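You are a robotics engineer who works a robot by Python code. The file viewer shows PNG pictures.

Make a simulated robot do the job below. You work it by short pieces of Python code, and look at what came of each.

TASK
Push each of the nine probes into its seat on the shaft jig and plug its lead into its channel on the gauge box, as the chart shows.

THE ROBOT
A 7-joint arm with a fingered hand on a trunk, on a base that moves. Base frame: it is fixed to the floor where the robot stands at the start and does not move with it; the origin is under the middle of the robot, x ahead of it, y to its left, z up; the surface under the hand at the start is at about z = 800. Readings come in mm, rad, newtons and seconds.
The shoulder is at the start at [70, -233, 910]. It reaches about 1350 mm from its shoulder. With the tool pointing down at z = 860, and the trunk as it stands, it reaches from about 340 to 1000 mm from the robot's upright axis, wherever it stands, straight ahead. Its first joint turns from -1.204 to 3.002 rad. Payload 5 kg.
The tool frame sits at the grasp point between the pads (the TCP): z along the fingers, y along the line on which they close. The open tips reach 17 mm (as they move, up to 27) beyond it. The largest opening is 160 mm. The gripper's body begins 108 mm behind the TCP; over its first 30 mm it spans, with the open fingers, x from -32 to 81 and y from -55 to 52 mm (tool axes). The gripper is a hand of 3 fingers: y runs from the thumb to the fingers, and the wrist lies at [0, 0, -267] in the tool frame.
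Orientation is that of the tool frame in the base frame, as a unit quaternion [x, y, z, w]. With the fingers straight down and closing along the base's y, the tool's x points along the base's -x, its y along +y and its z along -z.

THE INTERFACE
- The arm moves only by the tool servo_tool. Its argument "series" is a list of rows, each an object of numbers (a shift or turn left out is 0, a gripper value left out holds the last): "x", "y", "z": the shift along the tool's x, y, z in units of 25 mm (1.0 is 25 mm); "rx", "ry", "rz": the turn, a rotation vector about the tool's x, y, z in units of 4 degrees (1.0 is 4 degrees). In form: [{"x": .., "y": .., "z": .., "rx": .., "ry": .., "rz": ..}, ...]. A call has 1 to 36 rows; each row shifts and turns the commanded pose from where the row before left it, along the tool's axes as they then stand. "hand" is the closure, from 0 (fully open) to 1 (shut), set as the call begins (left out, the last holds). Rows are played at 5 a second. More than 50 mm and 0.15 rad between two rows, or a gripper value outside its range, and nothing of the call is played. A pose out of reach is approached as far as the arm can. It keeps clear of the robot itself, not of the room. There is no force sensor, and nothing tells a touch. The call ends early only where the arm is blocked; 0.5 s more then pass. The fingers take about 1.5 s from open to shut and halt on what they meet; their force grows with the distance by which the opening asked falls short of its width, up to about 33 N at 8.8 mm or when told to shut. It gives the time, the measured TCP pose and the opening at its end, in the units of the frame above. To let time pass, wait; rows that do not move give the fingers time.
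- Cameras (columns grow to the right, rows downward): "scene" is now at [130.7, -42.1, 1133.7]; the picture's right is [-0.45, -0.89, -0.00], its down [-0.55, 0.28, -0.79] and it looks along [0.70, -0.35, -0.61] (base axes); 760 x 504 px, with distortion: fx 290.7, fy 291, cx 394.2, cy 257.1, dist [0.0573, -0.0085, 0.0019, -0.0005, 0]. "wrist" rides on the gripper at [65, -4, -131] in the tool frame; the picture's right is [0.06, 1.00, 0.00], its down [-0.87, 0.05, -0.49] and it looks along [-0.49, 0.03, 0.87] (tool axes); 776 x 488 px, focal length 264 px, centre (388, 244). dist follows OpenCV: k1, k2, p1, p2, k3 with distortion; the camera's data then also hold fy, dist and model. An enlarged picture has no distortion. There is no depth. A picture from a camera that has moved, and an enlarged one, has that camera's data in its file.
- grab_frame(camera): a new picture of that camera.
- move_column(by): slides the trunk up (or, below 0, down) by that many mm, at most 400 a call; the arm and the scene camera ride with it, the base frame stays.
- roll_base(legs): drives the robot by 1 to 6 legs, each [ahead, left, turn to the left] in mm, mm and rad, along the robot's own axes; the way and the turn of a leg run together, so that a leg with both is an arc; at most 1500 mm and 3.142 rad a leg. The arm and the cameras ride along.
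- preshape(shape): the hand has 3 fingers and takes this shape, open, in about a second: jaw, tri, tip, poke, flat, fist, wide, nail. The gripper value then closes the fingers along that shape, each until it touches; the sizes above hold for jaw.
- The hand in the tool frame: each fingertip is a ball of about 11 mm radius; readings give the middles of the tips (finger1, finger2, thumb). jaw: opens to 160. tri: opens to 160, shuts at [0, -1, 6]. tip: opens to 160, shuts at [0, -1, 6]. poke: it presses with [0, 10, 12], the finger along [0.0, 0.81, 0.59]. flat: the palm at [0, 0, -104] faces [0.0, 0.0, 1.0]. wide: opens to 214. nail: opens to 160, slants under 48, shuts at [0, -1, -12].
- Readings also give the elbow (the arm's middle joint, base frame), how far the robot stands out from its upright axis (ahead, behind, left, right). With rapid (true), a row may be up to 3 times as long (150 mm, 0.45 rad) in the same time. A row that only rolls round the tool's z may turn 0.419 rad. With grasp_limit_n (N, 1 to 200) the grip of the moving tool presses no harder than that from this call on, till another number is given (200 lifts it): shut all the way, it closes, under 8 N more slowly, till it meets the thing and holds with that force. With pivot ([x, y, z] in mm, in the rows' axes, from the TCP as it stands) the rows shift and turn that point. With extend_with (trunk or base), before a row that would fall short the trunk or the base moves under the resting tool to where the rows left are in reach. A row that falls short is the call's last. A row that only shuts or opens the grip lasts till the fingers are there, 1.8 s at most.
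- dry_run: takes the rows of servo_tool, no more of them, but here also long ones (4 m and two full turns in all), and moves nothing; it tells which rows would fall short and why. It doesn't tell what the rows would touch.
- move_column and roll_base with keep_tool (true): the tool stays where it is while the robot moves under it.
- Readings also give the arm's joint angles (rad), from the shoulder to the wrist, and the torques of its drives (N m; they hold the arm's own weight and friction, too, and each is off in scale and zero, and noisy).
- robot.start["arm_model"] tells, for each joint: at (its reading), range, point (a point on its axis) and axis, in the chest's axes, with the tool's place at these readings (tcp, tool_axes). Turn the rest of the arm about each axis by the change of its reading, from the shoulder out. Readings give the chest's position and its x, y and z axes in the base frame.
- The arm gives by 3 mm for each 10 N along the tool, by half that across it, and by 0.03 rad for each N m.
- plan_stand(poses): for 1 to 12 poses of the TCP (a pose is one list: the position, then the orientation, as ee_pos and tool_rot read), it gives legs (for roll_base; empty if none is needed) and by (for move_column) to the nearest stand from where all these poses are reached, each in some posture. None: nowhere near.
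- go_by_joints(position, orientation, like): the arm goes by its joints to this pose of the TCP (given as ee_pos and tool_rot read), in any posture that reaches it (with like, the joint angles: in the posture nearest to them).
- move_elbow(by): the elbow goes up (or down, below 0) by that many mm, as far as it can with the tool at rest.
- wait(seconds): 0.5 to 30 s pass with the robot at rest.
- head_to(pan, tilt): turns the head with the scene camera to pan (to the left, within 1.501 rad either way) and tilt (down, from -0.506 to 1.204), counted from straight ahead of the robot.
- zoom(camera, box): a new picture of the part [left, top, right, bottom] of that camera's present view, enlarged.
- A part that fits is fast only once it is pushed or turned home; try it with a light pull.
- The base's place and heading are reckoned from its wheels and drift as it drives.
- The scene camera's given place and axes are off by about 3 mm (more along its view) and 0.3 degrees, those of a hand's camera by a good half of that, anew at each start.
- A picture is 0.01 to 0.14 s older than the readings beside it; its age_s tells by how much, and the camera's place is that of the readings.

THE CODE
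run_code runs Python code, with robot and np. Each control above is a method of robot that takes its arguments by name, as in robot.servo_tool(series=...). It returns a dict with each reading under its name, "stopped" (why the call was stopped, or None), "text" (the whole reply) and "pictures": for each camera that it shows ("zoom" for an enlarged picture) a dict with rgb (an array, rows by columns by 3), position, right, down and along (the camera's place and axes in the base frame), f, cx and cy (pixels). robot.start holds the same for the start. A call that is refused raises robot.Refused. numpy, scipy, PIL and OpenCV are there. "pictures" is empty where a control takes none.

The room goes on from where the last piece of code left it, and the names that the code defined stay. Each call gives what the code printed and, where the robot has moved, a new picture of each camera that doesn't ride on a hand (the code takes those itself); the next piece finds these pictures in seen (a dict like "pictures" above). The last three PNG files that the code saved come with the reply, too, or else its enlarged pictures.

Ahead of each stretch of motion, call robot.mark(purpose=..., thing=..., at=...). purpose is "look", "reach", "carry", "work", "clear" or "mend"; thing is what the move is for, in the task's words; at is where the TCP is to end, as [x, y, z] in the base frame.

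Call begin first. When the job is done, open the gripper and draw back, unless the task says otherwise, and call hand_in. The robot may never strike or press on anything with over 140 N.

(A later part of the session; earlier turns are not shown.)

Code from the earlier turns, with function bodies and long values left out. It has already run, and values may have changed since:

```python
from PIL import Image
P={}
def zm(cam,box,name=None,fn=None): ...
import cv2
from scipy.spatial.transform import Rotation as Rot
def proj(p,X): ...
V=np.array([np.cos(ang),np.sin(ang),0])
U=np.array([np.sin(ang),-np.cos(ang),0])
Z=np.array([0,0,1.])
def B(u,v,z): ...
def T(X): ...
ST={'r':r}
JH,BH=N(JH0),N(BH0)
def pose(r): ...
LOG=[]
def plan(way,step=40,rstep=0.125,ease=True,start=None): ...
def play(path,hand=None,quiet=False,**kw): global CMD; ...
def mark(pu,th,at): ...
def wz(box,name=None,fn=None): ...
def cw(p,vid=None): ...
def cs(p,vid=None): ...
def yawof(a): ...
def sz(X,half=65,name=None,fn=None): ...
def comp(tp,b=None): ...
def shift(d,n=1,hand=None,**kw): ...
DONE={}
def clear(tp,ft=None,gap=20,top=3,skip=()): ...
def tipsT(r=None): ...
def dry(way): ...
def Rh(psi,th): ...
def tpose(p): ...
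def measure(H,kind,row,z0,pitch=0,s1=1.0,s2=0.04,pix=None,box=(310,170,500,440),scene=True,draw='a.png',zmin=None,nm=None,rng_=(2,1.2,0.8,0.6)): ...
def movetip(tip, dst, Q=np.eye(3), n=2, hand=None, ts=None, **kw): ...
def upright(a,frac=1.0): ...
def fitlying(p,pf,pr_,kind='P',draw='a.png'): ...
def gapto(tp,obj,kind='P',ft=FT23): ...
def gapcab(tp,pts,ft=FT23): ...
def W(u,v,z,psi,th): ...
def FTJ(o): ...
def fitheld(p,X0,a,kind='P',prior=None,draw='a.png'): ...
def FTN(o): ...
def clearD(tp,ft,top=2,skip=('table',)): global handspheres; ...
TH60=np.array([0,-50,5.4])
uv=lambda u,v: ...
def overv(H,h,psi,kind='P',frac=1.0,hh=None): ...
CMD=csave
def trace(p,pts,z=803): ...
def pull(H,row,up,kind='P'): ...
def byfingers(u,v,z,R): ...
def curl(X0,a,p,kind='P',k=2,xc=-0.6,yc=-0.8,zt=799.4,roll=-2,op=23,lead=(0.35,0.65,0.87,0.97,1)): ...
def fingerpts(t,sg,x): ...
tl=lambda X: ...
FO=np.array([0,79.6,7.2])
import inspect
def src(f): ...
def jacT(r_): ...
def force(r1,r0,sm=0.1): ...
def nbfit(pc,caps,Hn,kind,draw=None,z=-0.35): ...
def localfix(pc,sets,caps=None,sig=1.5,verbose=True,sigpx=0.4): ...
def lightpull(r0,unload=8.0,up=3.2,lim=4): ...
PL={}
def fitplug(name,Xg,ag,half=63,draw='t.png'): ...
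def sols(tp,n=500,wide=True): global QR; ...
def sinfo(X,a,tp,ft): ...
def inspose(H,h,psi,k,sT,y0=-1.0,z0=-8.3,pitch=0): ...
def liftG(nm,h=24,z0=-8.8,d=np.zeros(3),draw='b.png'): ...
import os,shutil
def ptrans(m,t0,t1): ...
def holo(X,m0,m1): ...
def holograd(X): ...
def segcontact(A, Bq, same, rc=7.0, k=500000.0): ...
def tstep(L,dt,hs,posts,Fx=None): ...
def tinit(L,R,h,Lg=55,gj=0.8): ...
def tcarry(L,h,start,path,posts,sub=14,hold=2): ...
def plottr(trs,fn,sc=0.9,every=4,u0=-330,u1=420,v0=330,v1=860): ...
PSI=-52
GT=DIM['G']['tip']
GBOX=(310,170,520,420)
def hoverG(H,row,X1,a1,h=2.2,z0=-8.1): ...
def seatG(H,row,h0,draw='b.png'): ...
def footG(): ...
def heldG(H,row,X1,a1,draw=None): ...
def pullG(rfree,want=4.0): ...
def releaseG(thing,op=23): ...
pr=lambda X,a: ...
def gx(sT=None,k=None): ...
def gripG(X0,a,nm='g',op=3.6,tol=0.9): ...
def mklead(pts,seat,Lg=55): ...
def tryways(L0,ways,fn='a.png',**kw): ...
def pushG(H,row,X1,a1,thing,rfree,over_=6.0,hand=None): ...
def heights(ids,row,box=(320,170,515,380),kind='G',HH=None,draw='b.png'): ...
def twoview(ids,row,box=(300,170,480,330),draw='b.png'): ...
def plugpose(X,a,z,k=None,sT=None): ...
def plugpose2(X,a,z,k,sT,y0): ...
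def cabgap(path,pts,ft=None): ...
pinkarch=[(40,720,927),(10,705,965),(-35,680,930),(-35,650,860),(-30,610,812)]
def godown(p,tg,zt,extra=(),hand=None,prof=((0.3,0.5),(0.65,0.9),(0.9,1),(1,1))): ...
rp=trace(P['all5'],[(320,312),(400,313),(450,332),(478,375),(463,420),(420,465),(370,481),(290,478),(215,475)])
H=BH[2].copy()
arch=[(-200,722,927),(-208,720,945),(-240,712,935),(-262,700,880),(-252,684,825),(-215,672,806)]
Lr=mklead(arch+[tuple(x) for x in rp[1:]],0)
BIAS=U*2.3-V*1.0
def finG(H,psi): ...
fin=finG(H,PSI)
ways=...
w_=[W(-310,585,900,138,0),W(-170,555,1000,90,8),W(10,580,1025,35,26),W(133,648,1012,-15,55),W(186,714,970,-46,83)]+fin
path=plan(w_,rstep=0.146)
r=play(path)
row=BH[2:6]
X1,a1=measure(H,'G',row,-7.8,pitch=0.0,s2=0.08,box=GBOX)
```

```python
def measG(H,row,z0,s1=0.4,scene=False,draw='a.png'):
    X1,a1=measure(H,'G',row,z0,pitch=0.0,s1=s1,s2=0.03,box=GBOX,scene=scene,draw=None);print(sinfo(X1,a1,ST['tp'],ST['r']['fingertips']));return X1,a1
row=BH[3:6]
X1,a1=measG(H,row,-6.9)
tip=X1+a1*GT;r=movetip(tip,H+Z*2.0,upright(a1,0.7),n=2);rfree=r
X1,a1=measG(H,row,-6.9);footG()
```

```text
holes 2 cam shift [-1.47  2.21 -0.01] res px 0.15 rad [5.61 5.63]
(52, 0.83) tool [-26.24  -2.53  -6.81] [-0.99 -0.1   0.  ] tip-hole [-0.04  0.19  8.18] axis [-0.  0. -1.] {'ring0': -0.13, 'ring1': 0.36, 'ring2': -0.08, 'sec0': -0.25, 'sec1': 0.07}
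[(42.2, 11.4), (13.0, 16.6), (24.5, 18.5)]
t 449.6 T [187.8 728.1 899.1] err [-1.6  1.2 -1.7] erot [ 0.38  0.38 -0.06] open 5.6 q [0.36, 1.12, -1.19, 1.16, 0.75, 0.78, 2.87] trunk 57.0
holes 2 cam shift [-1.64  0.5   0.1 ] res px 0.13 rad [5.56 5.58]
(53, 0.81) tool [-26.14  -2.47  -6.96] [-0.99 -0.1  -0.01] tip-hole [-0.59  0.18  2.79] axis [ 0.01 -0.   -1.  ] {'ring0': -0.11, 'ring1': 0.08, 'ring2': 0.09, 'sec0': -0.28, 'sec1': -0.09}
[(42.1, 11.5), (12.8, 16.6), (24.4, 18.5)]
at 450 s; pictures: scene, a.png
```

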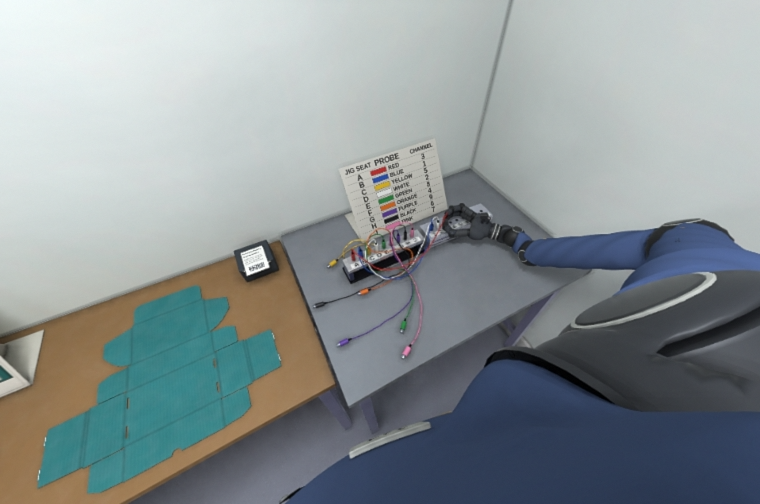

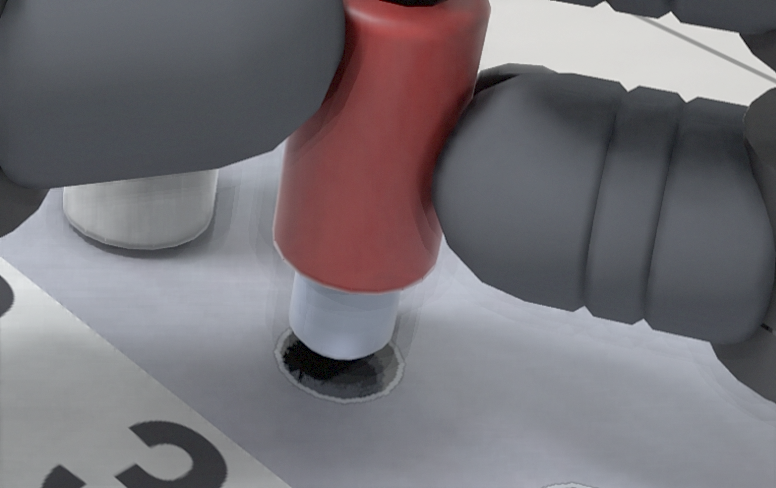

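```python
def enterG(H,row,X1,a1,thing,rfree,depth=6.0):
    tip=X1+a1*GT;d=H-tip;h0=-d[2];d[2]=0;p0,R_=CMD
    assert np.linalg.norm(d)<2.0 and np.linalg.norm(a1[:2])<0.035 and h0>0.2,'off'
    mark('work',thing,ST['tp'][0]+d-Z*(h0+GT))
    r=play([(p0+d-Z*z_,R_) for z_ in (0.5,h0+2.0,h0+depth)]);print(force(r,rfree)[0],r['fingertips'])
    return heldG(H,row,H+Z*(GT-depth+1),-Z,'b.png')
def pressG(H,row,X1,rfree,over_=6.5,d=U*0.4-V*0.8):
    gap=X1[2]-H[2]+0.5;F=-force(ST['r'],rfree)[0][2];tot=gap+over_-max(F,0)/2.6;p0,R_=CMD;n=max(2,int(np.ceil(tot/3.4)))
    r=play([(p0,R_)]*2+[(p0+(d-Z*tot)*(i+1)/n,R_) for i in range(n)],hand=1.0,grasp_limit_n=200);print(force(r,rfree)[0],r['fingertips'])
    X1,a1=heldG(H,row,H-Z*0.2,-Z,'b.png');footG();return X1,a1
X1,a1=enterG(H,row,X1,a1,'push plug of the red lead into channel 3',rfree)
```

```text
t 450.7 T [188.  729.9 892.7] err [-2.   3.1  0.7] erot [ 0.46  0.24 -0.06] open 5.0 q [0.31, 1.1, -1.09, 1.15, 0.68, 0.81, 2.82] trunk 57.0
[ 0.7 -0.8 -3.7] [[15.4, 11.4, -12.0], [-15.0, 14.8, -11.1], [-0.1, -15.6, -13.0]]
holes 2 cam shift [-0.7   1.17  0.91] res px 0.18 rad [5.52 5.54]
gap [-0.07  0.05  7.27] axis [ 0.01 -0.   -1.  ] (40, 0.65) tool [-25.2  -2.7  -8.2] [-0.99 -0.1  -0.01] [(41.8, 10.8), (11.9, 16.6), (23.6, 16.3)] [(5.8, '2', 'thtip'), (8.2, 'box', 'f2tip')]
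at 451 s; pictures: scene, b.png
```

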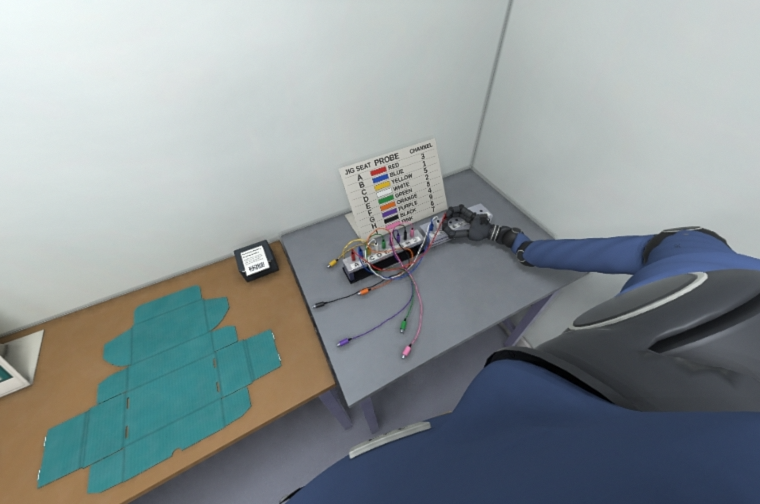

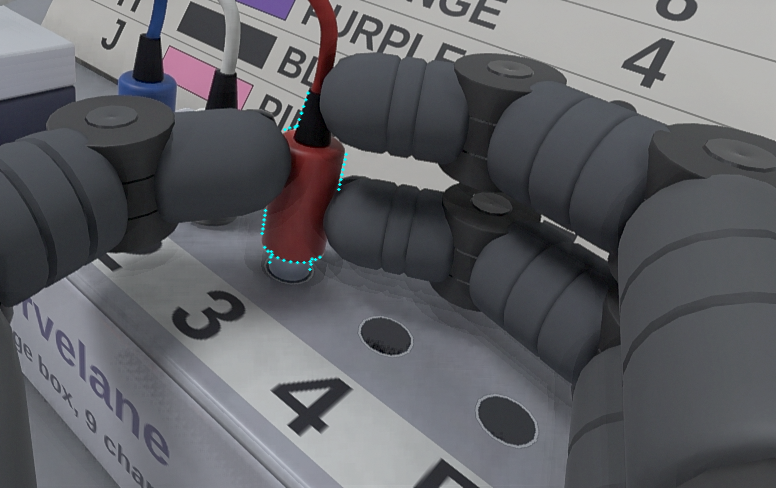

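```python
r=shift(-Z*4.0+U*0.3-V*0.4,1);print(force(r,rfree)[0]);X1,a1=heldG(H,row,X1-Z*3,a1)
X1,a1=pressG(H,row,X1,rfree,over_=6.8,d=U*0.3-V*0.6)
```

```text
t 451.3 T [188.7 730.1 889.3] err [-1.6  3.8  1.3] erot [0.34 0.45 0.02] open 5.0 q [0.29, 1.1, -1.05, 1.15, 0.65, 0.82, 2.8] trunk 57.0
[-0.8  0.6 -5. ]
holes 2 cam shift [-1.68  0.57  1.24] res px 0.19 rad [5.51 5.48]
gap [-0.18 -0.07  7.12] axis [ 0.02  0.01 -1.  ] (37, 0.73) tool [-22.1  -2.4  -7.5] [-1.   -0.09 -0.01] [(38.5, 11.5), (8.5, 16.9), (20.6, 16.1)] [(4.8, 'box', 'f2tip'), (6.3, '2', 'thtip')]
t 452.9 T [188.5 727.4 881.1] err [-2.1  1.7  5.6] erot [ 0.47  0.07 -0.24] open 4.3 q [0.24, 1.07, -0.95, 1.14, 0.56, 0.86, 2.73] trunk 57.0
[  0.2   2.8 -19.7] [[15.0, 10.9, -11.3], [-15.1, 13.0, -11.2], [-0.1, -15.6, -13.0]]
holes 1 cam shift [-0.15  0.67  0.86] res px 0.02 rad [5.58]
gap [-0.13 -0.06  1.86] axis [ 0.04  0.02 -1.  ] (24, 0.92) tool [-20.6  -1.7  -6. ] [-1.   -0.07 -0.01] [(36.3, 11.6), (6.4, 15.3), (19.5, 16.8)] [(-2.2, 'box', 'f2tip'), (7.7, '2', 'thtip')]
at 453 s; pictures: scene, b.png, a.png
```

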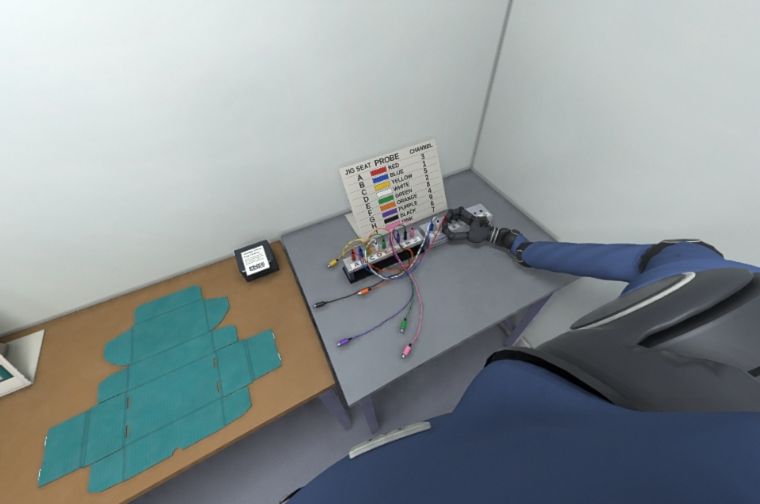

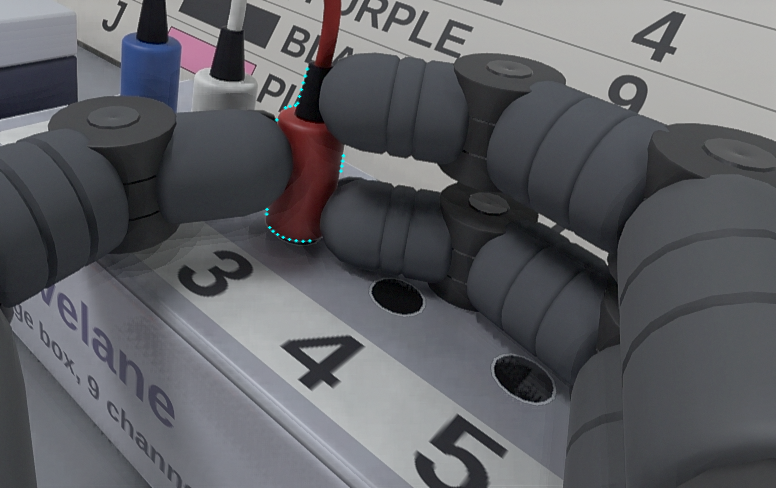

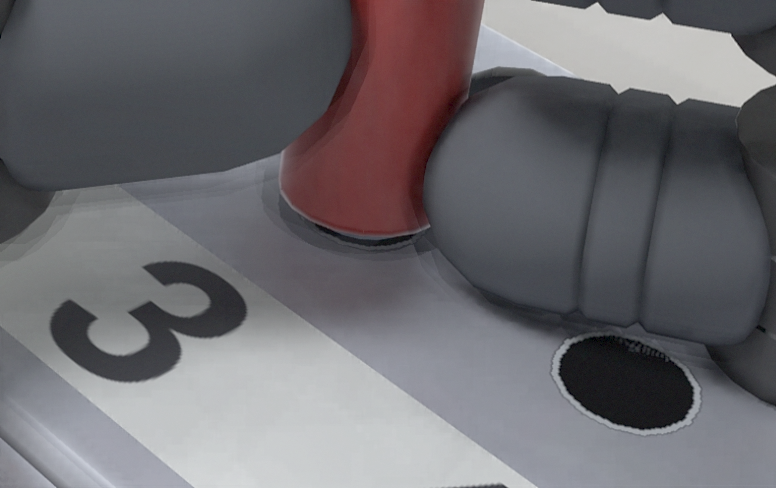

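```python
def regripG(H,row,X1,a1,rfree,sT=25.6,k=8.5,op=18,psi=None):
    psi=PSI if psi is None else psi
    F=max(-force(ST['r'],rfree)[0][2],0);gap=X1[2]-H[2];tg=inspose(H,gap,psi,k,sT,y0=-0.5,z0=-8.5);pt,Rt=ST['tp'];p0,R_=CMD
    un=F/3.1;d=tg[0]-pt+Z*un;Rn=tg[1]@Rt.T@R_;print('regrip',T(d).round(1),np.degrees(T(Rot.from_matrix(tg[1]@Rt.T).as_rotvec())).round(1))
    path=[(p0+Z*un*0.8,R_)]*2+plan([(p0+d,Rn)],step=5,rstep=0.05,ease=False,start=(p0+Z*un*0.8,R_))
    r=play(path,hand=1-op/160);X1,a1=heldG(H,row,X1,a1,'b.png');return X1,a1,r
X1,a1,r0=regripG(H,row,X1,a1,rfree)
```

```text
regrip [-0.6  2.6 11.4] [ 1.3 -1.8  0.1]
t 454.1 T [188.7 731.3 885.3] err [-1.2  2.9 -1.6] erot [ 0.18  0.34 -0.42] open 18.3 q [0.24, 1.08, -0.96, 1.16, 0.56, 0.84, 2.7] trunk 57.0
holes 2 cam shift [-0.94  0.63  0.51] res px 0.18 rad [5.47 5.51]
gap [-0.24 -0.02  1.41] axis [ 0.04  0.   -1.  ] (71, 0.82) tool [-23.7  -4.5  -9.6] [-0.99 -0.11 -0.02] [(40.6, 19.1), (11.5, 24.0), (21.5, 20.6)] [(2.7, 'box', 'f2tip'), (3.0, '2', 'thtip')]
at 454 s; pictures: scene, b.png
```

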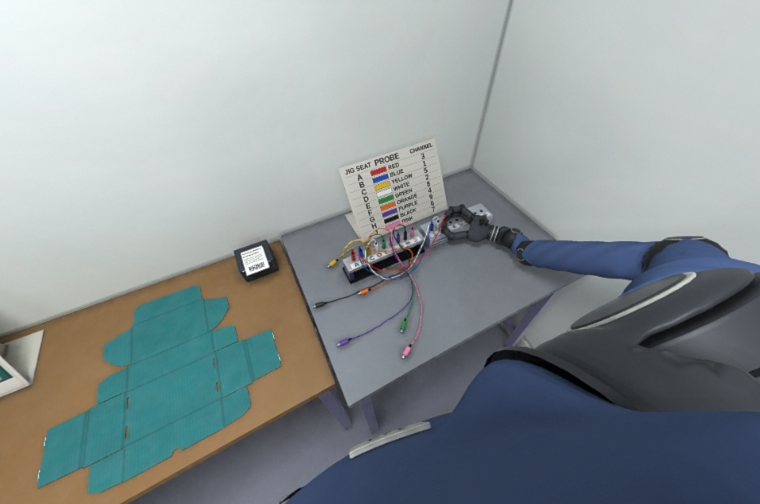

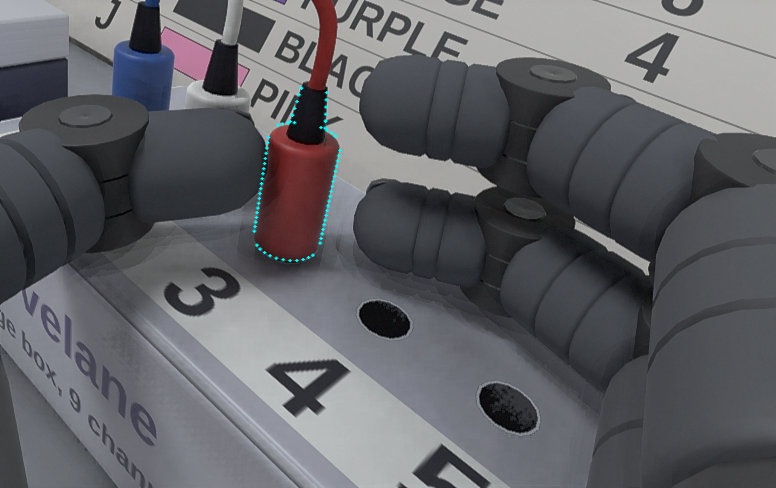

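```python
X1,a1=pressG(H,row,X1,r0,over_=7.5,d=U*0.9-V*0.6)
```

```text
t 455.8 T [188.  730.6 884.1] err [-2.8  2.9  6.7] erot [ 0.35  0.34 -0.17] open 5.9 q [0.24, 1.07, -0.95, 1.14, 0.56, 0.85, 2.7] trunk 57.0
[  2.6   4.8 -18.2] [[15.5, 11.0, -11.8], [-14.4, 11.8, -11.1], [0.2, -17.5, -14.1]]
holes 2 cam shift [-2.24 -0.84  0.35] res px 0.08 rad [5.51 5.53]
gap [ 0.01  0.06 -0.65] axis [ 0.02  0.01 -1.  ] (35, 0.77) tool [-24.1  -3.8  -9.2] [-0.99 -0.13 -0.01] [(41.1, 10.1), (11.5, 14.4), (22.3, 17.4)] [(0.0, 'box', 'f2tip'), (5.5, '2', 'thtip')]
at 456 s; pictures: scene, b.png, a.png
```

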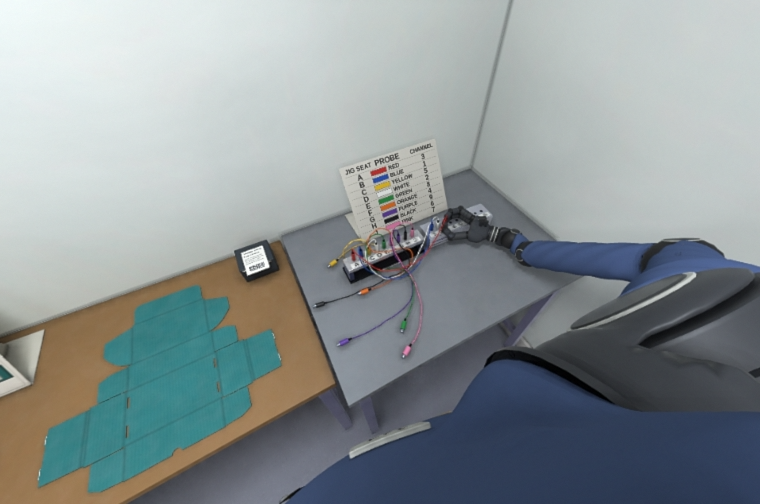

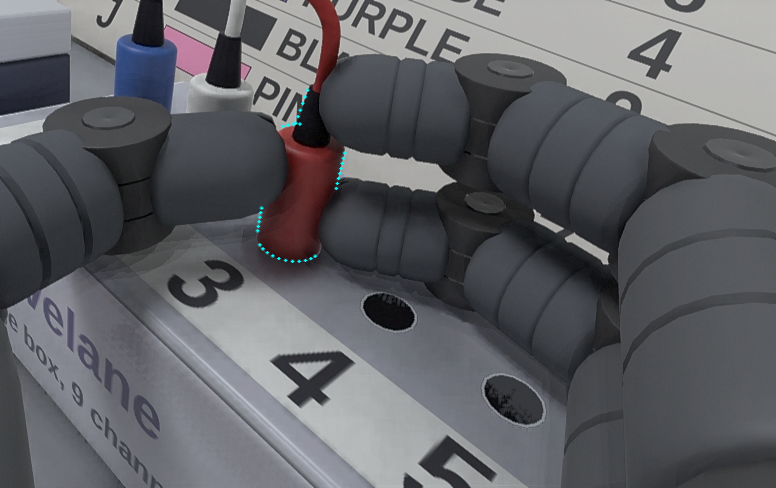

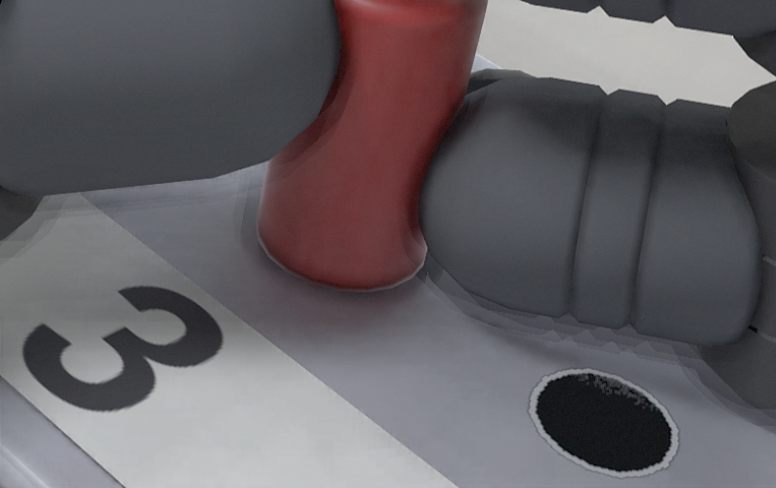

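```python
f=pullG(r0,3.0);X1,a1=heldG(H,row,X1,a1);heights([0,1,2],row,box=(310,175,490,345),draw=None)
p=wz((325,180,405,235),'tops');Image.fromarray(np.clip((p['rgb']/255.)**0.7*280,0,255).astype(np.uint8)).save('c.png')
if X1[2]-H[2]<0.1:
    DONE['3']=(H.copy(),'G');r=releaseG('plug of the red lead')
    heights([0,1,2],row,box=(300,180,480,345),draw='b.png')
sp=sz(BH[1]+Z*10,63);uv_=proj(cs(sp,'s2'),BH[1]+Z*12)[0].astype(int);Image.fromarray(cv2.resize(sp['rgb'][uv_[1]-70:uv_[1]+70,uv_[0]-90:uv_[0]+110],(1200,840),interpolation=cv2.INTER_CUBIC)).save('a.png')
```

```text
t 456.6 T [189.  729.7 884.1] err [-1.8  1.9 -2.3] erot [ 0.06  0.54 -0.34] open 5.8 q [0.24, 1.08, -0.95, 1.16, 0.56, 0.84, 2.7] trunk 57.0
pull [ 3.  -0.4  5.5]
holes 2 cam shift [-1.12  0.46  1.08] res px 0.12 rad [5.44 5.5 ]
gap [ 0.    0.06 -0.62] axis [ 0.02  0.   -1.  ] (35, 0.86) tool [-24.7  -3.9  -8.9] [-0.99 -0.12 -0.01] [(41.7, 10.3), (12.1, 14.5), (23.0, 17.4)] [(0.6, 'box', 'f2tip'), (5.7, '2', 'thtip')]
holes 1 cam shift [-1.14  0.56  1.1 ] res px 0.02 rad [5.46]
1 [-0.01  0.   -0.5 ] [-0.   -0.01 -1.  ] (39, 1.0) {'ring1': -0.01, 'sec0': -0.18, 'sec2': 0.1}
2 [ 0.01  0.   -0.06] [-0. -0. -1.] (27, 0.85) {'ring1': -0.02, 'sec0': -0.08, 'sec2': 0.14}
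3 [-0.01  0.01 -0.46] [ 0.01  0.01 -1.  ] (34, 0.76) {'ring0': -0.06, 'sec0': -0.19}
t 458.8 T [212.1 698.2 904.6] err [-2.2  0.3 -1.8] erot [ 0.18  0.34 -0.42] open 23.8 q [0.16, 1.14, -0.9, 1.21, 0.6, 0.85, 2.73] trunk 57.0
holes 2 cam shift [-1.34 -0.18  0.28] res px 0.03 rad [5.64 5.65]
1 [ 0.02  0.03 -0.62] [-0.01 -0.01 -1.  ] (40, 0.93) {'ring1': -0.01, 'sec0': -0.2, 'sec2': 0.1}
2 [-0.01 -0.   -0.07] [-0. -0. -1.] (31, 0.87) {'ring1': -0.04, 'sec2': 0.09}
3 [ 0.02  0.04 -0.48] [-0.01 -0.01 -1.  ] (71, 0.86) {'ring0': -0.06, 'ring1': 0.39, 'sec0': -0.2, 'sec2': 0.04}
at 459 s; pictures: scene, c.png, b.png, a.png
```

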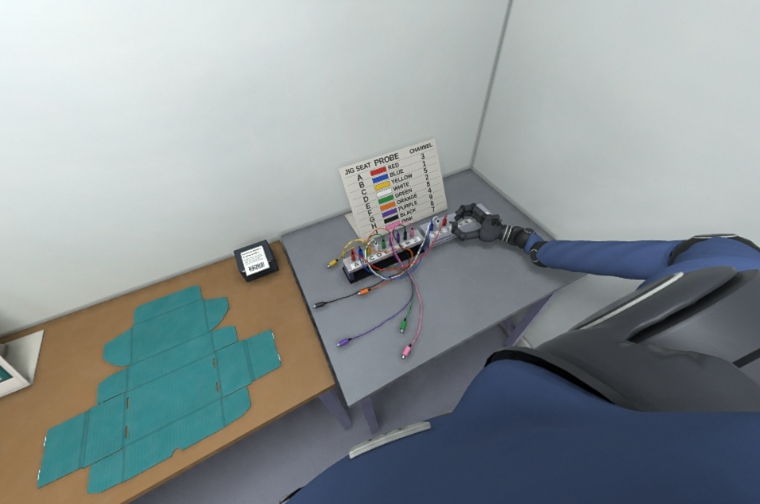

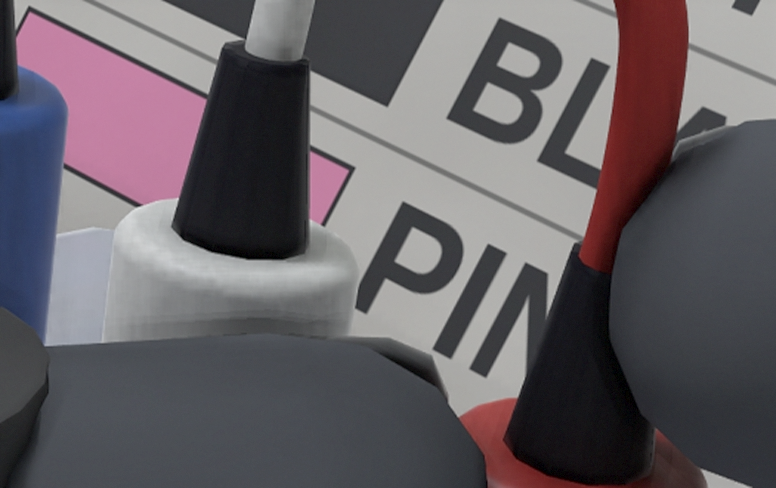

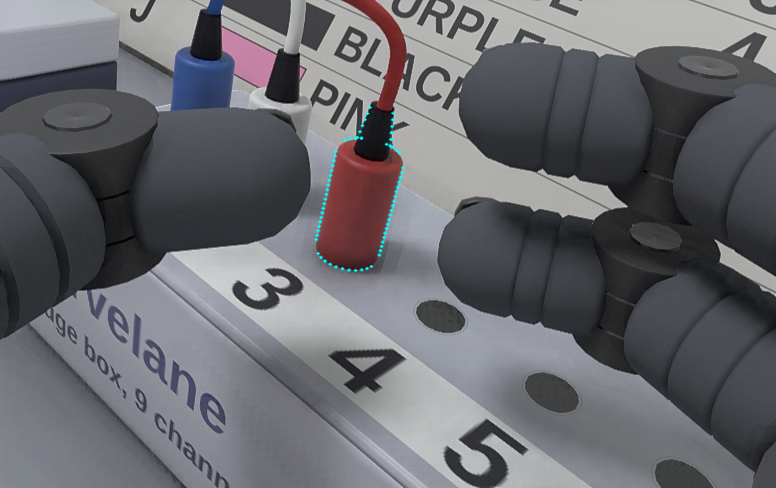

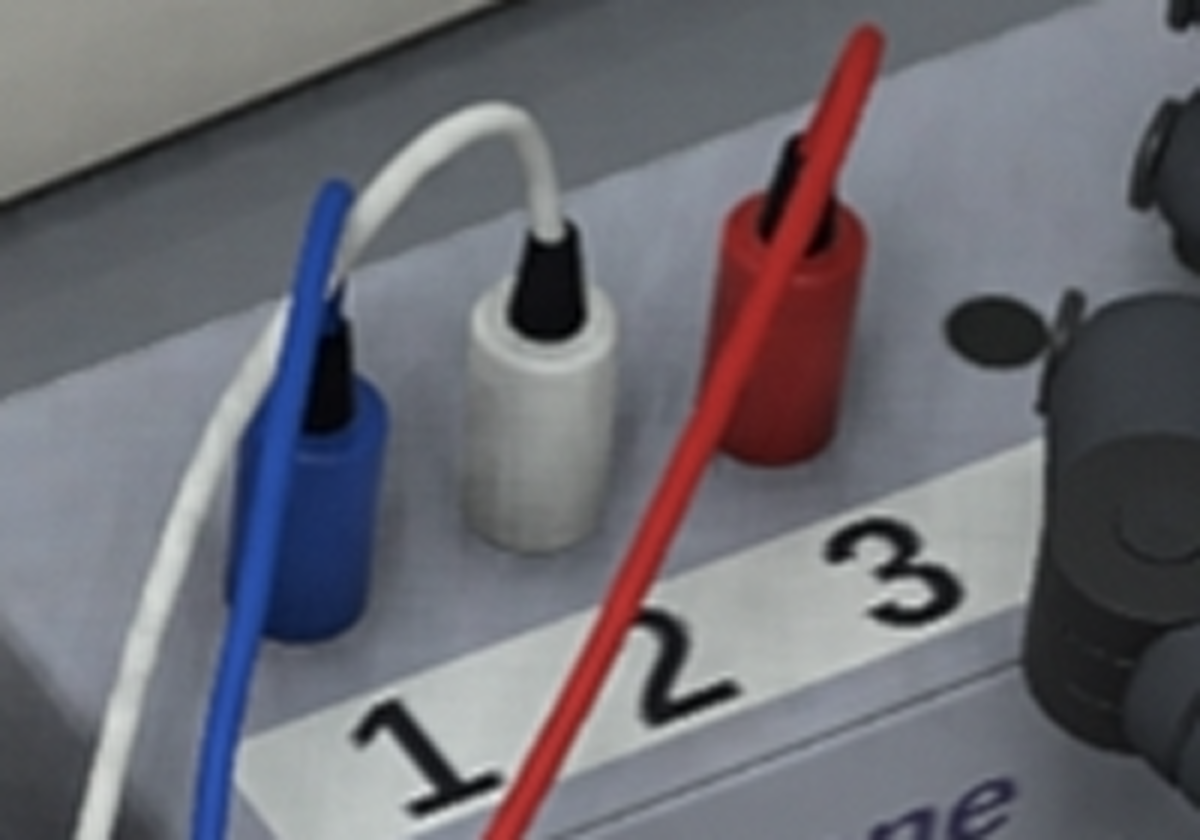

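```python
_=fitplug('orange',*PL['orange']);_=fitplug('black',*PL['black'])
pa=zm('scene',[310,235,440,325],'all6');Image.fromarray(cv2.resize(pa['rgb'],None,fx=1.7,fy=1.7,interpolation=cv2.INTER_CUBIC)).save('a.png')
sp=sz(B(-60,640,820),63,'knot');Image.fromarray(cv2.resize(sp['rgb'][100:400,130:580],None,fx=2.8,fy=2.8,interpolation=cv2.INTER_CUBIC)).save('b.png');os.remove('t.png')
```

```text
orange centre [-209.7  627.8  808.3] yaw 174.9 (92, 0.8) {'ring0': -0.36, 'ring1': 0.11, 'ring2': 0.09, 'sec0': -0.19, 'sec1': -0.01, 'sec2': 0.0}
black centre [-355.4  652.4  808.3] yaw 167.6 (79, 0.58) {'ring1': -0.43, 'ring2': 0.04, 'sec0': 0.42, 'sec1': -0.19, 'sec2': -0.54}
at 459 s; pictures: a.png, b.png
```

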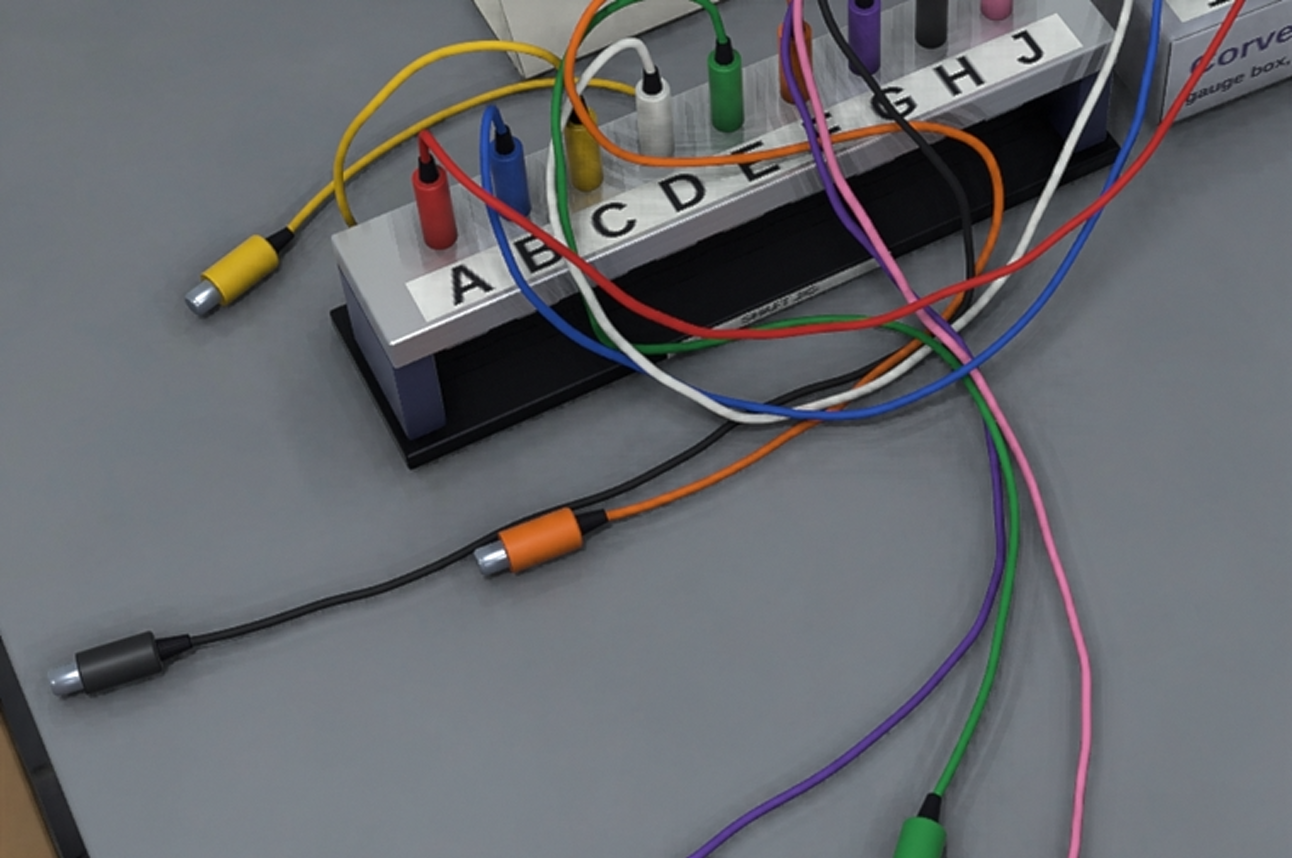

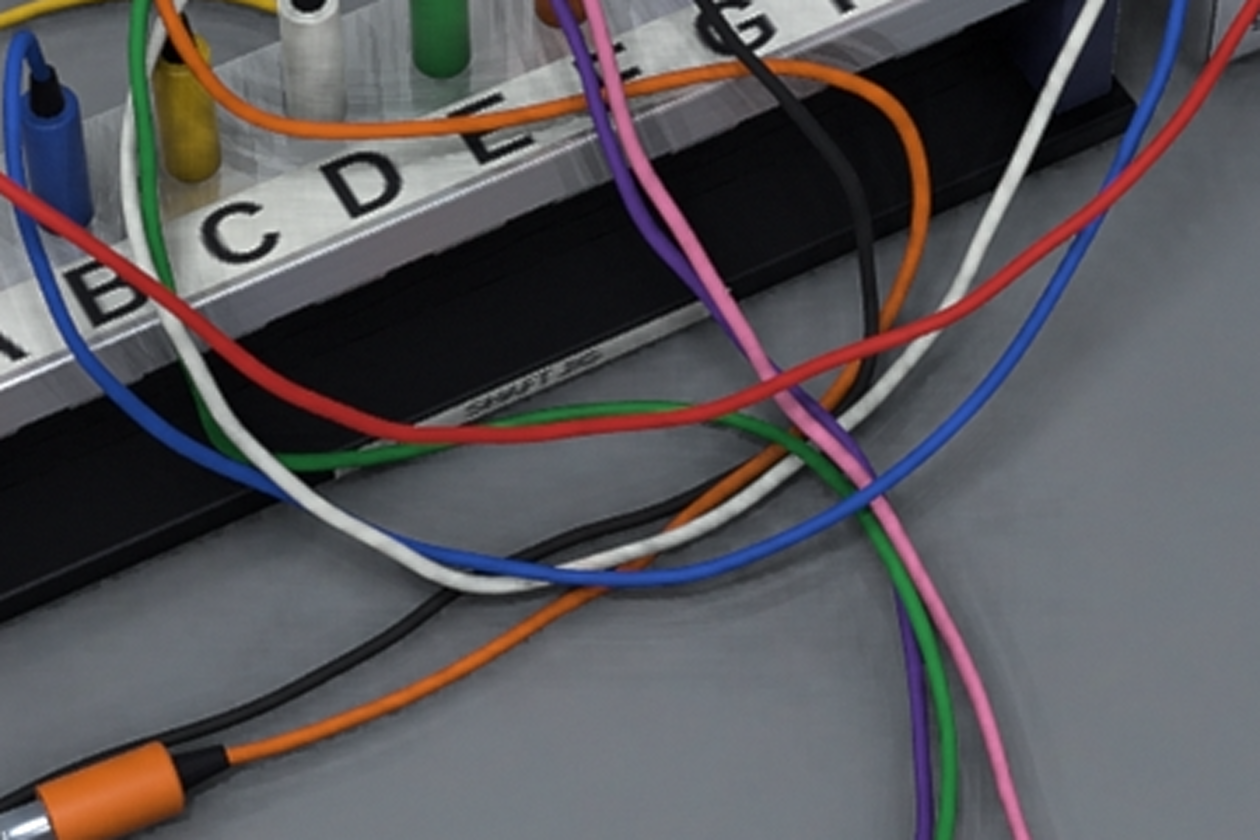

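```python
print(FO,TH60)
for l in LOG:
    if l[2]['opening']>60 and l[2]['shape']=='nail': print(l[2]['clock'],l[2]['opening'],l[2]['fingertips'])
blk=trace(P['all6'],[(x/1.7,y/1.7) for x,y in [(195,640),(300,608),(400,580),(470,550),(520,520),(580,502),(640,480),(720,428),(800,392)]]);print(blk.round().tolist())
Xg,ag=PL['orange'];print(T(Xg),yawof(ag))
for op in (76,100,136):
    ft=FTJ(op);R_=Rh(180,0);th_=B(-205,651,817);tp=(th_-R_@np.array(ft[2]),R_);print(op,T(tp[0]).round(),clearD(tp,ft,top=3),gapto(tp,PL['orange'],'G',ft),gapto(tp,PL['green'],'G',ft),gapcab(tp,blk,ft))
for dv in (25,35,45):
    for yw in (175,190):
        a_=B(np.cos(np.radians(yw)),np.sin(np.radians(yw)),0)-B(0,0,0);X_=Xg-ag*14.4-V*dv+a_*14.4;g=plugpose(X_,a_,798.8);print(dv,yw,clearD(g,FTN(23)),clearD((g[0]+Z*30,g[1]),FTN(23)),gapcab(g,blk))
```

```text
[ 0.  79.6  7.2] [  0.  -50.    5.4]
49.7 60.8 [[14.7, 32.7, -9.7], [-15.0, 33.2, -9.7], [-0.3, -49.0, 3.9]]
52.3 79.7 [[14.9, 51.1, 6.3], [-14.5, 49.3, 6.3], [-0.4, -51.9, 4.7]]
148.5 60.1 [[15.3, 39.9, -3.2], [-15.7, 40.6, -2.1], [0.9, -42.5, -3.7]]
190.9 75.6 [[14.6, 48.9, 6.5], [-15.1, 48.6, 6.8], [-0.1, -50.9, 5.1]]
270.1 75.7 [[14.6, 49.0, 5.4], [-14.9, 47.8, 6.8], [0.1, -49.9, 5.6]]
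272.3 75.7 [[14.6, 49.0, 5.4], [-14.9, 47.8, 6.8], [0.1, -49.9, 5.6]]
318.1 137.2 [[14.5, 79.9, 7.2], [-14.6, 79.3, 7.3], [-0.4, -79.8, 5.6]]
320.8 137.2 [[14.5, 79.9, 7.2], [-14.6, 79.3, 7.3], [-0.4, -79.8, 5.6]]
[[-338.0, 653.0, 803.0], [-299.0, 647.0, 803.0], [-262.0, 640.0, 803.0], [-234.0, 639.0, 803.0], [-213.0, 642.0, 803.0], [-189.0, 638.0, 803.0], [-165.0, 636.0, 803.0], [-128.0, 642.0, 803.0], [-93.0, 642.0, 803.0]]
[-224.59  629.19  808.29] 174.86898305924186
76 [-205.  601.  822.] [(-1.6, 'jig', 'thk2'), (27.9, 'A', 'thk2'), (38.4, 'B', 'thk2')] (5.4, 'thtip') (81.3, 'f1k1') (3.6, 'thtip')
100 [-205.  589.  822.] [(10.3, 'jig', 'thk2'), (39.9, 'A', 'thk2'), (48.5, 'B', 'thk2')] (5.4, 'thtip') (66.5, 'f1d') (3.6, 'thtip')
136 [-205.  571.  822.] [(22.2, 'jig', 'thk1'), (51.8, 'A', 'thk1'), (59.4, 'B', 'thk1')] (5.4, 'thtip') (41.4, 'f1tip') (3.6, 'thtip')
25 175 [(-1.1, 'jig', 'thk2'), (28.5, 'A', 'thk2')] [(-0.4, 'jig', 'thk2'), (28.5, 'A', 'thk2')] (-0.4, 'thtip')
25 190 [(-0.2, 'jig', 'thk2'), (33.4, 'A', 'thk2')] [(0.5, 'jig', 'thk2'), (33.4, 'A', 'thk2')] (-0.4, 'thtip')
35 175 [(8.9, 'jig', 'thk2'), (38.5, 'A', 'thk2')] [(9.4, 'jig', 'thk2'), (38.5, 'A', 'thk2')] (2.7, 'thd')
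35 190 [(9.8, 'jig', 'thk2'), (42.7, 'A', 'thk2')] [(10.2, 'jig', 'thk2'), (42.7, 'A', 'thk2')] (2.9, 'thk1')
45 175 [(18.9, 'jig', 'thk2'), (48.4, 'A', 'thk2')] [(19.2, 'jig', 'thk2'), (48.4, 'A', 'thk2')] (6.9, 'thk1')
45 190 [(19.8, 'jig', 'thk2'), (52.2, 'A', 'thk2')] [(20.1, 'jig', 'thk2'), (52.2, 'A', 'thk2')] (7.6, 'thk1')
at 459 s; pictures: none, as the robot has not moved
```

```python
OPW=112;ftw=FTJ(OPW);R_=Rh(180,0)
def bth(u,v,z,R): return B(u,v,z)-R@np.array(ftw[2]),R
hv=bth(-204,652,848,R_)
way=[W(215,640,938,-38,72),W(110,545,970,12,32),W(-70,515,960,95,8),W(-185,560,900,165,0),hv]
path=plan(way,rstep=0.14);print(len(path),dry(path));print(min(clear(x,FTN(24),top=1)[0] for x in path[2:10]),min(clear(x,ftw,top=1)[0] for x in path[10:]))
redl=[(-200,722,927),(-185,710,945),(-150,680,900),(-100,655,850),(-20,640,845),(80,655,870),(160,690,925),(192,721,901)];bluel=[(-170,722,927),(-178,705,945),(-183,675,890),(-165,655,830),(-110,620,806)]
print([min(cabgap(path[:10],c)) for c in (redl,pinkarch)],[min(cabgap(path[10:],c,ftw)) for c in (redl,pinkarch,bluel)])
mark('reach','plug of the orange lead',bth(-204,652,818,R_)[0])
r=play(path[:10],quiet=True);r=play(path[10:],hand=1-OPW/160)
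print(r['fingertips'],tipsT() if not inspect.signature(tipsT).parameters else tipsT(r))
p=wz((150,120,520,350),'hov');Xg,ag=fitheld(p,Xg,ag,'G')
```

```text
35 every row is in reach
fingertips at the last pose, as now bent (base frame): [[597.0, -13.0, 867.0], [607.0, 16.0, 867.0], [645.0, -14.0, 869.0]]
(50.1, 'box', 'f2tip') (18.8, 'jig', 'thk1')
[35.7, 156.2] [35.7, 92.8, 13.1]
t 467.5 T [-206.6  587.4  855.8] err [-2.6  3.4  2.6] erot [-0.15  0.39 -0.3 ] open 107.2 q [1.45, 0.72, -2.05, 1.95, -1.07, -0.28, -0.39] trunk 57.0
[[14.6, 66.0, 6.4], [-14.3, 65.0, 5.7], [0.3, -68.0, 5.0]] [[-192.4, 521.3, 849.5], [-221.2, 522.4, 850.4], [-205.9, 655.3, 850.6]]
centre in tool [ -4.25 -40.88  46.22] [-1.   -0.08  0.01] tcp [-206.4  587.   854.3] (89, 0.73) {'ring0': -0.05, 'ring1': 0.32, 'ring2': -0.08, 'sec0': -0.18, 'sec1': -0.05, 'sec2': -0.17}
at 467 s; pictures: scene, a.png
```

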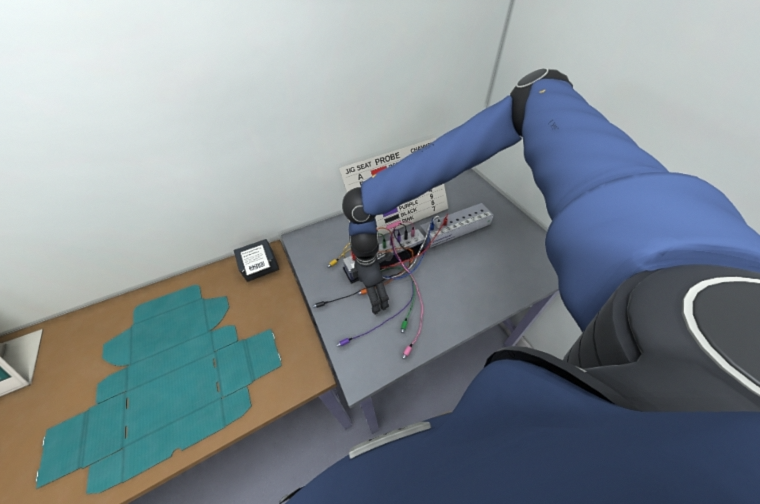

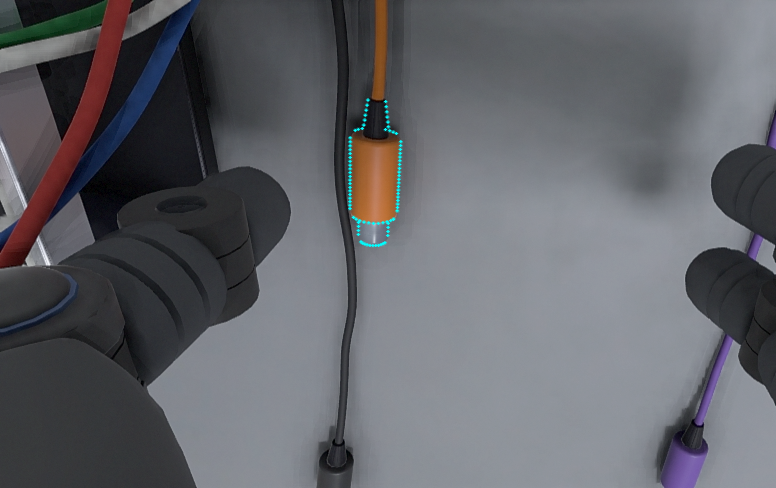

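```python
pt,Rt=tpose(p);th_=T((pt+pose(ST['r'])[0])/2+Rt@np.array([0,-68,5.2]));print(th_)
p0,R_=CMD
def rel(u,v,z): return (p0+B(u,v,z)-B(*th_),R_)
mark('work','sweep the orange plug clear of the jig and the black lead',rel(-205,603,818.5)[0])
r=play([rel(-206,653,840),rel(-206,651,826),rel(-206,649,819.3),rel(-206,641,818.5),rel(-206,630,818.5),rel(-205.5,618,818.5),rel(-205,607,818.5),rel(-205,602.5,818.5)])
p=wz((170,130,480,340),'ora');Image.fromarray(p['rgb']).save('b.png')
pt,Rt=tpose(p);C=pt+Rt@np.array([-3,-51,0]);C[2]=808.3;a0=Rt@np.array([-1,0.1,0]);a0[2]=0;a0/=np.linalg.norm(a0)
print(proj(cw(p),C))
```

```text
[-206.23  655.2   849.99]
t 470.2 T [-206.   533.3  824.8] err [-3.3  2.   3.1] erot [-0.02  0.57 -0.46] open 111.0 q [1.39, 0.73, -2.08, 2.01, -1.03, -0.38, -0.37] trunk 57.0
[[335.02 200.17]]
at 470 s; pictures: scene, b.png
```

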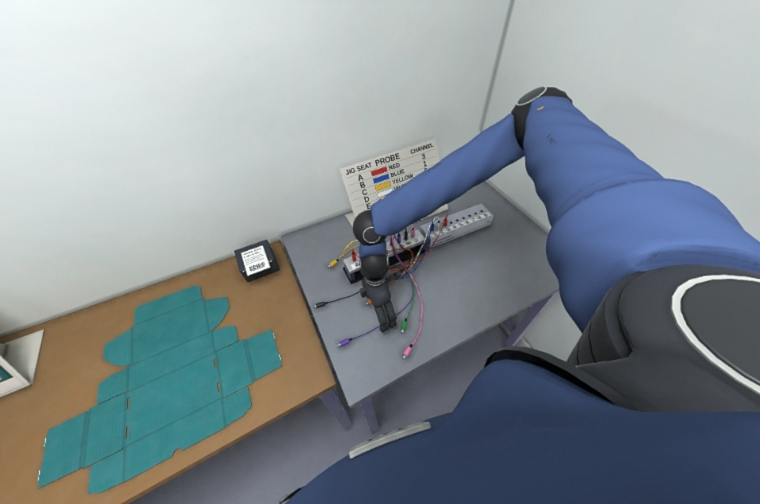

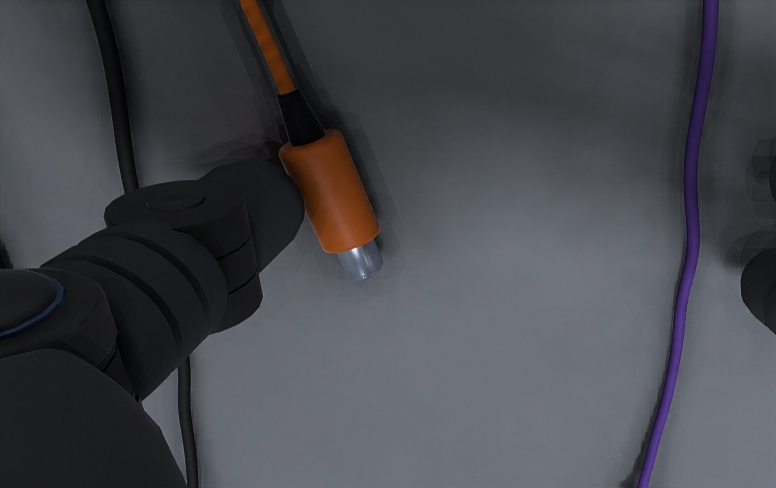

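```python
Xg,ag=fitlying(p,(351,240),(311,143),'G',draw='b.png')
SK=9;STT=25.3
g=plugpose(Xg,ag,798.8);hv=plugpose(Xg,ag,828);print(clearD(g,FTN(23)),gapcab(g,blk),[gapcab(x,bluel) for x in (g,hv)],[gapcab(x,redl) for x in (g,hv)])
pt,Rt=tpose(p);tc=comp(hv,(pt-CMD[0],Rt@CMD[1].T));p0,R_=CMD;rv=Rot.from_matrix(tc[1]@R_.T).as_rotvec();d=tc[0]-p0
path=[(p0+np.r_[d[:2]*u,z_],Rot.from_rotvec(rv*w).as_matrix()@R_) for u,w,z_ in ((0.08,0.03,9),(0.28,0.17,13),(0.52,0.38,13),(0.76,0.6,12),(0.93,0.82,9),(1,1,d[2]))]
print(np.degrees(T(rv)),T(d))
mark('reach','plug of the orange lead',g[0])
r=play(path,hand=1-23/160)
p=wz((290,150,520,350),'hov');Xg,ag=fitheld(p,Xg,ag,'G')
```

```text
front [-219.2  581.7  808.3] centre [-205.4  585.9  808.3] yaw -163.1 (84, 0.95) {'ring0': -0.03, 'ring1': -0.1, 'ring2': 0.21, 'sec0': -0.09, 'sec1': 0.08, 'sec2': -0.1}
[(18.9, 'jig', 'thk2'), (52.6, 'A', 'thk2')] (6.2, 'thk1') [(33.5, 'thp'), (31.1, 'thk2')] [(64.9, 'thp'), (60.0, 'thp')]
[-2.27 -0.95 26.23] [10.13 55.18  2.68]
t 472.0 T [-193.7  588.5  825.8] err [-1.   2.   1.4] erot [ 0.21  0.41 -0.17] open 76.7 q [1.46, 0.68, -2.13, 1.89, -1.02, -0.25, -0.87] trunk 57.0
centre in tool [-11.15  -7.68  17.79] [-0.99 -0.16 -0.01] tcp [-194.3  588.5  826.3] (88, 1.0) {'ring0': -0.06, 'ring1': 0.14, 'ring2': 0.02, 'sec0': -0.1, 'sec1': 0.07, 'sec2': -0.01}
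at 472 s; pictures: scene, b.png, a.png
```

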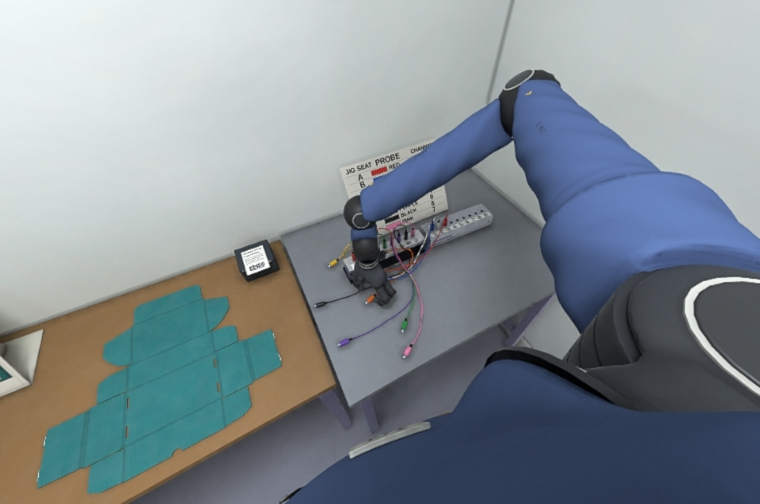

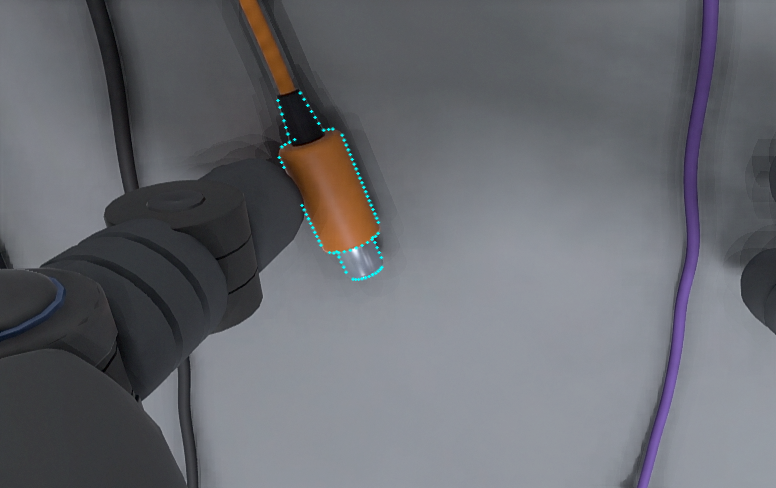

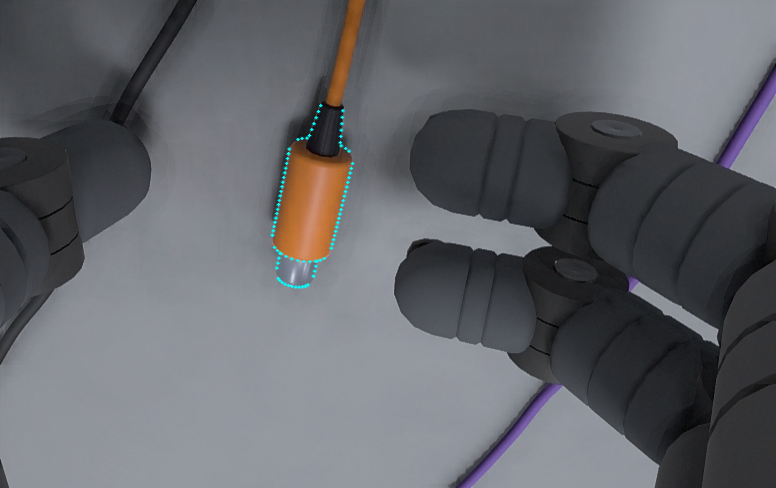

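```python
print(r['fingertips'])
p0,R_=CMD;yv=R_[:,1]*[1,1,0]
r=play([(p0-yv*3+Z*1,R_),(p0-yv*5.5+Z*2,R_),(p0-yv*5.5+Z*2,R_)],hand=1-26.5/160);print(r['fingertips'])
p=wz((290,150,520,350),'hov');Xg,ag=fitheld(p,Xg,ag,'G')
```

```text
[[14.7, 22.2, -11.7], [-15.0, 22.2, -12.2], [-0.2, -59.5, 5.2]]
t 475.2 T [-197.2  595.   830.1] err [-2.1  3.6  3.7] erot [ 0.3   0.62 -0.34] open 83.1 q [1.46, 0.67, -2.12, 1.88, -1.02, -0.25, -0.87] trunk 57.0
[[15.1, 18.4, -14.2], [-15.0, 18.2, -13.3], [-0.1, -70.6, 7.9]]
centre in tool [-9.73 -1.66 18.87] [-0.99 -0.16 -0.01] tcp [-197.9  593.9  827.1] (88, 0.94) {'ring0': -0.05, 'ring1': 0.4, 'ring2': -0.16, 'sec0': -0.15, 'sec1': 0.03, 'sec2': -0.11}
at 475 s; pictures: scene, a.png
```

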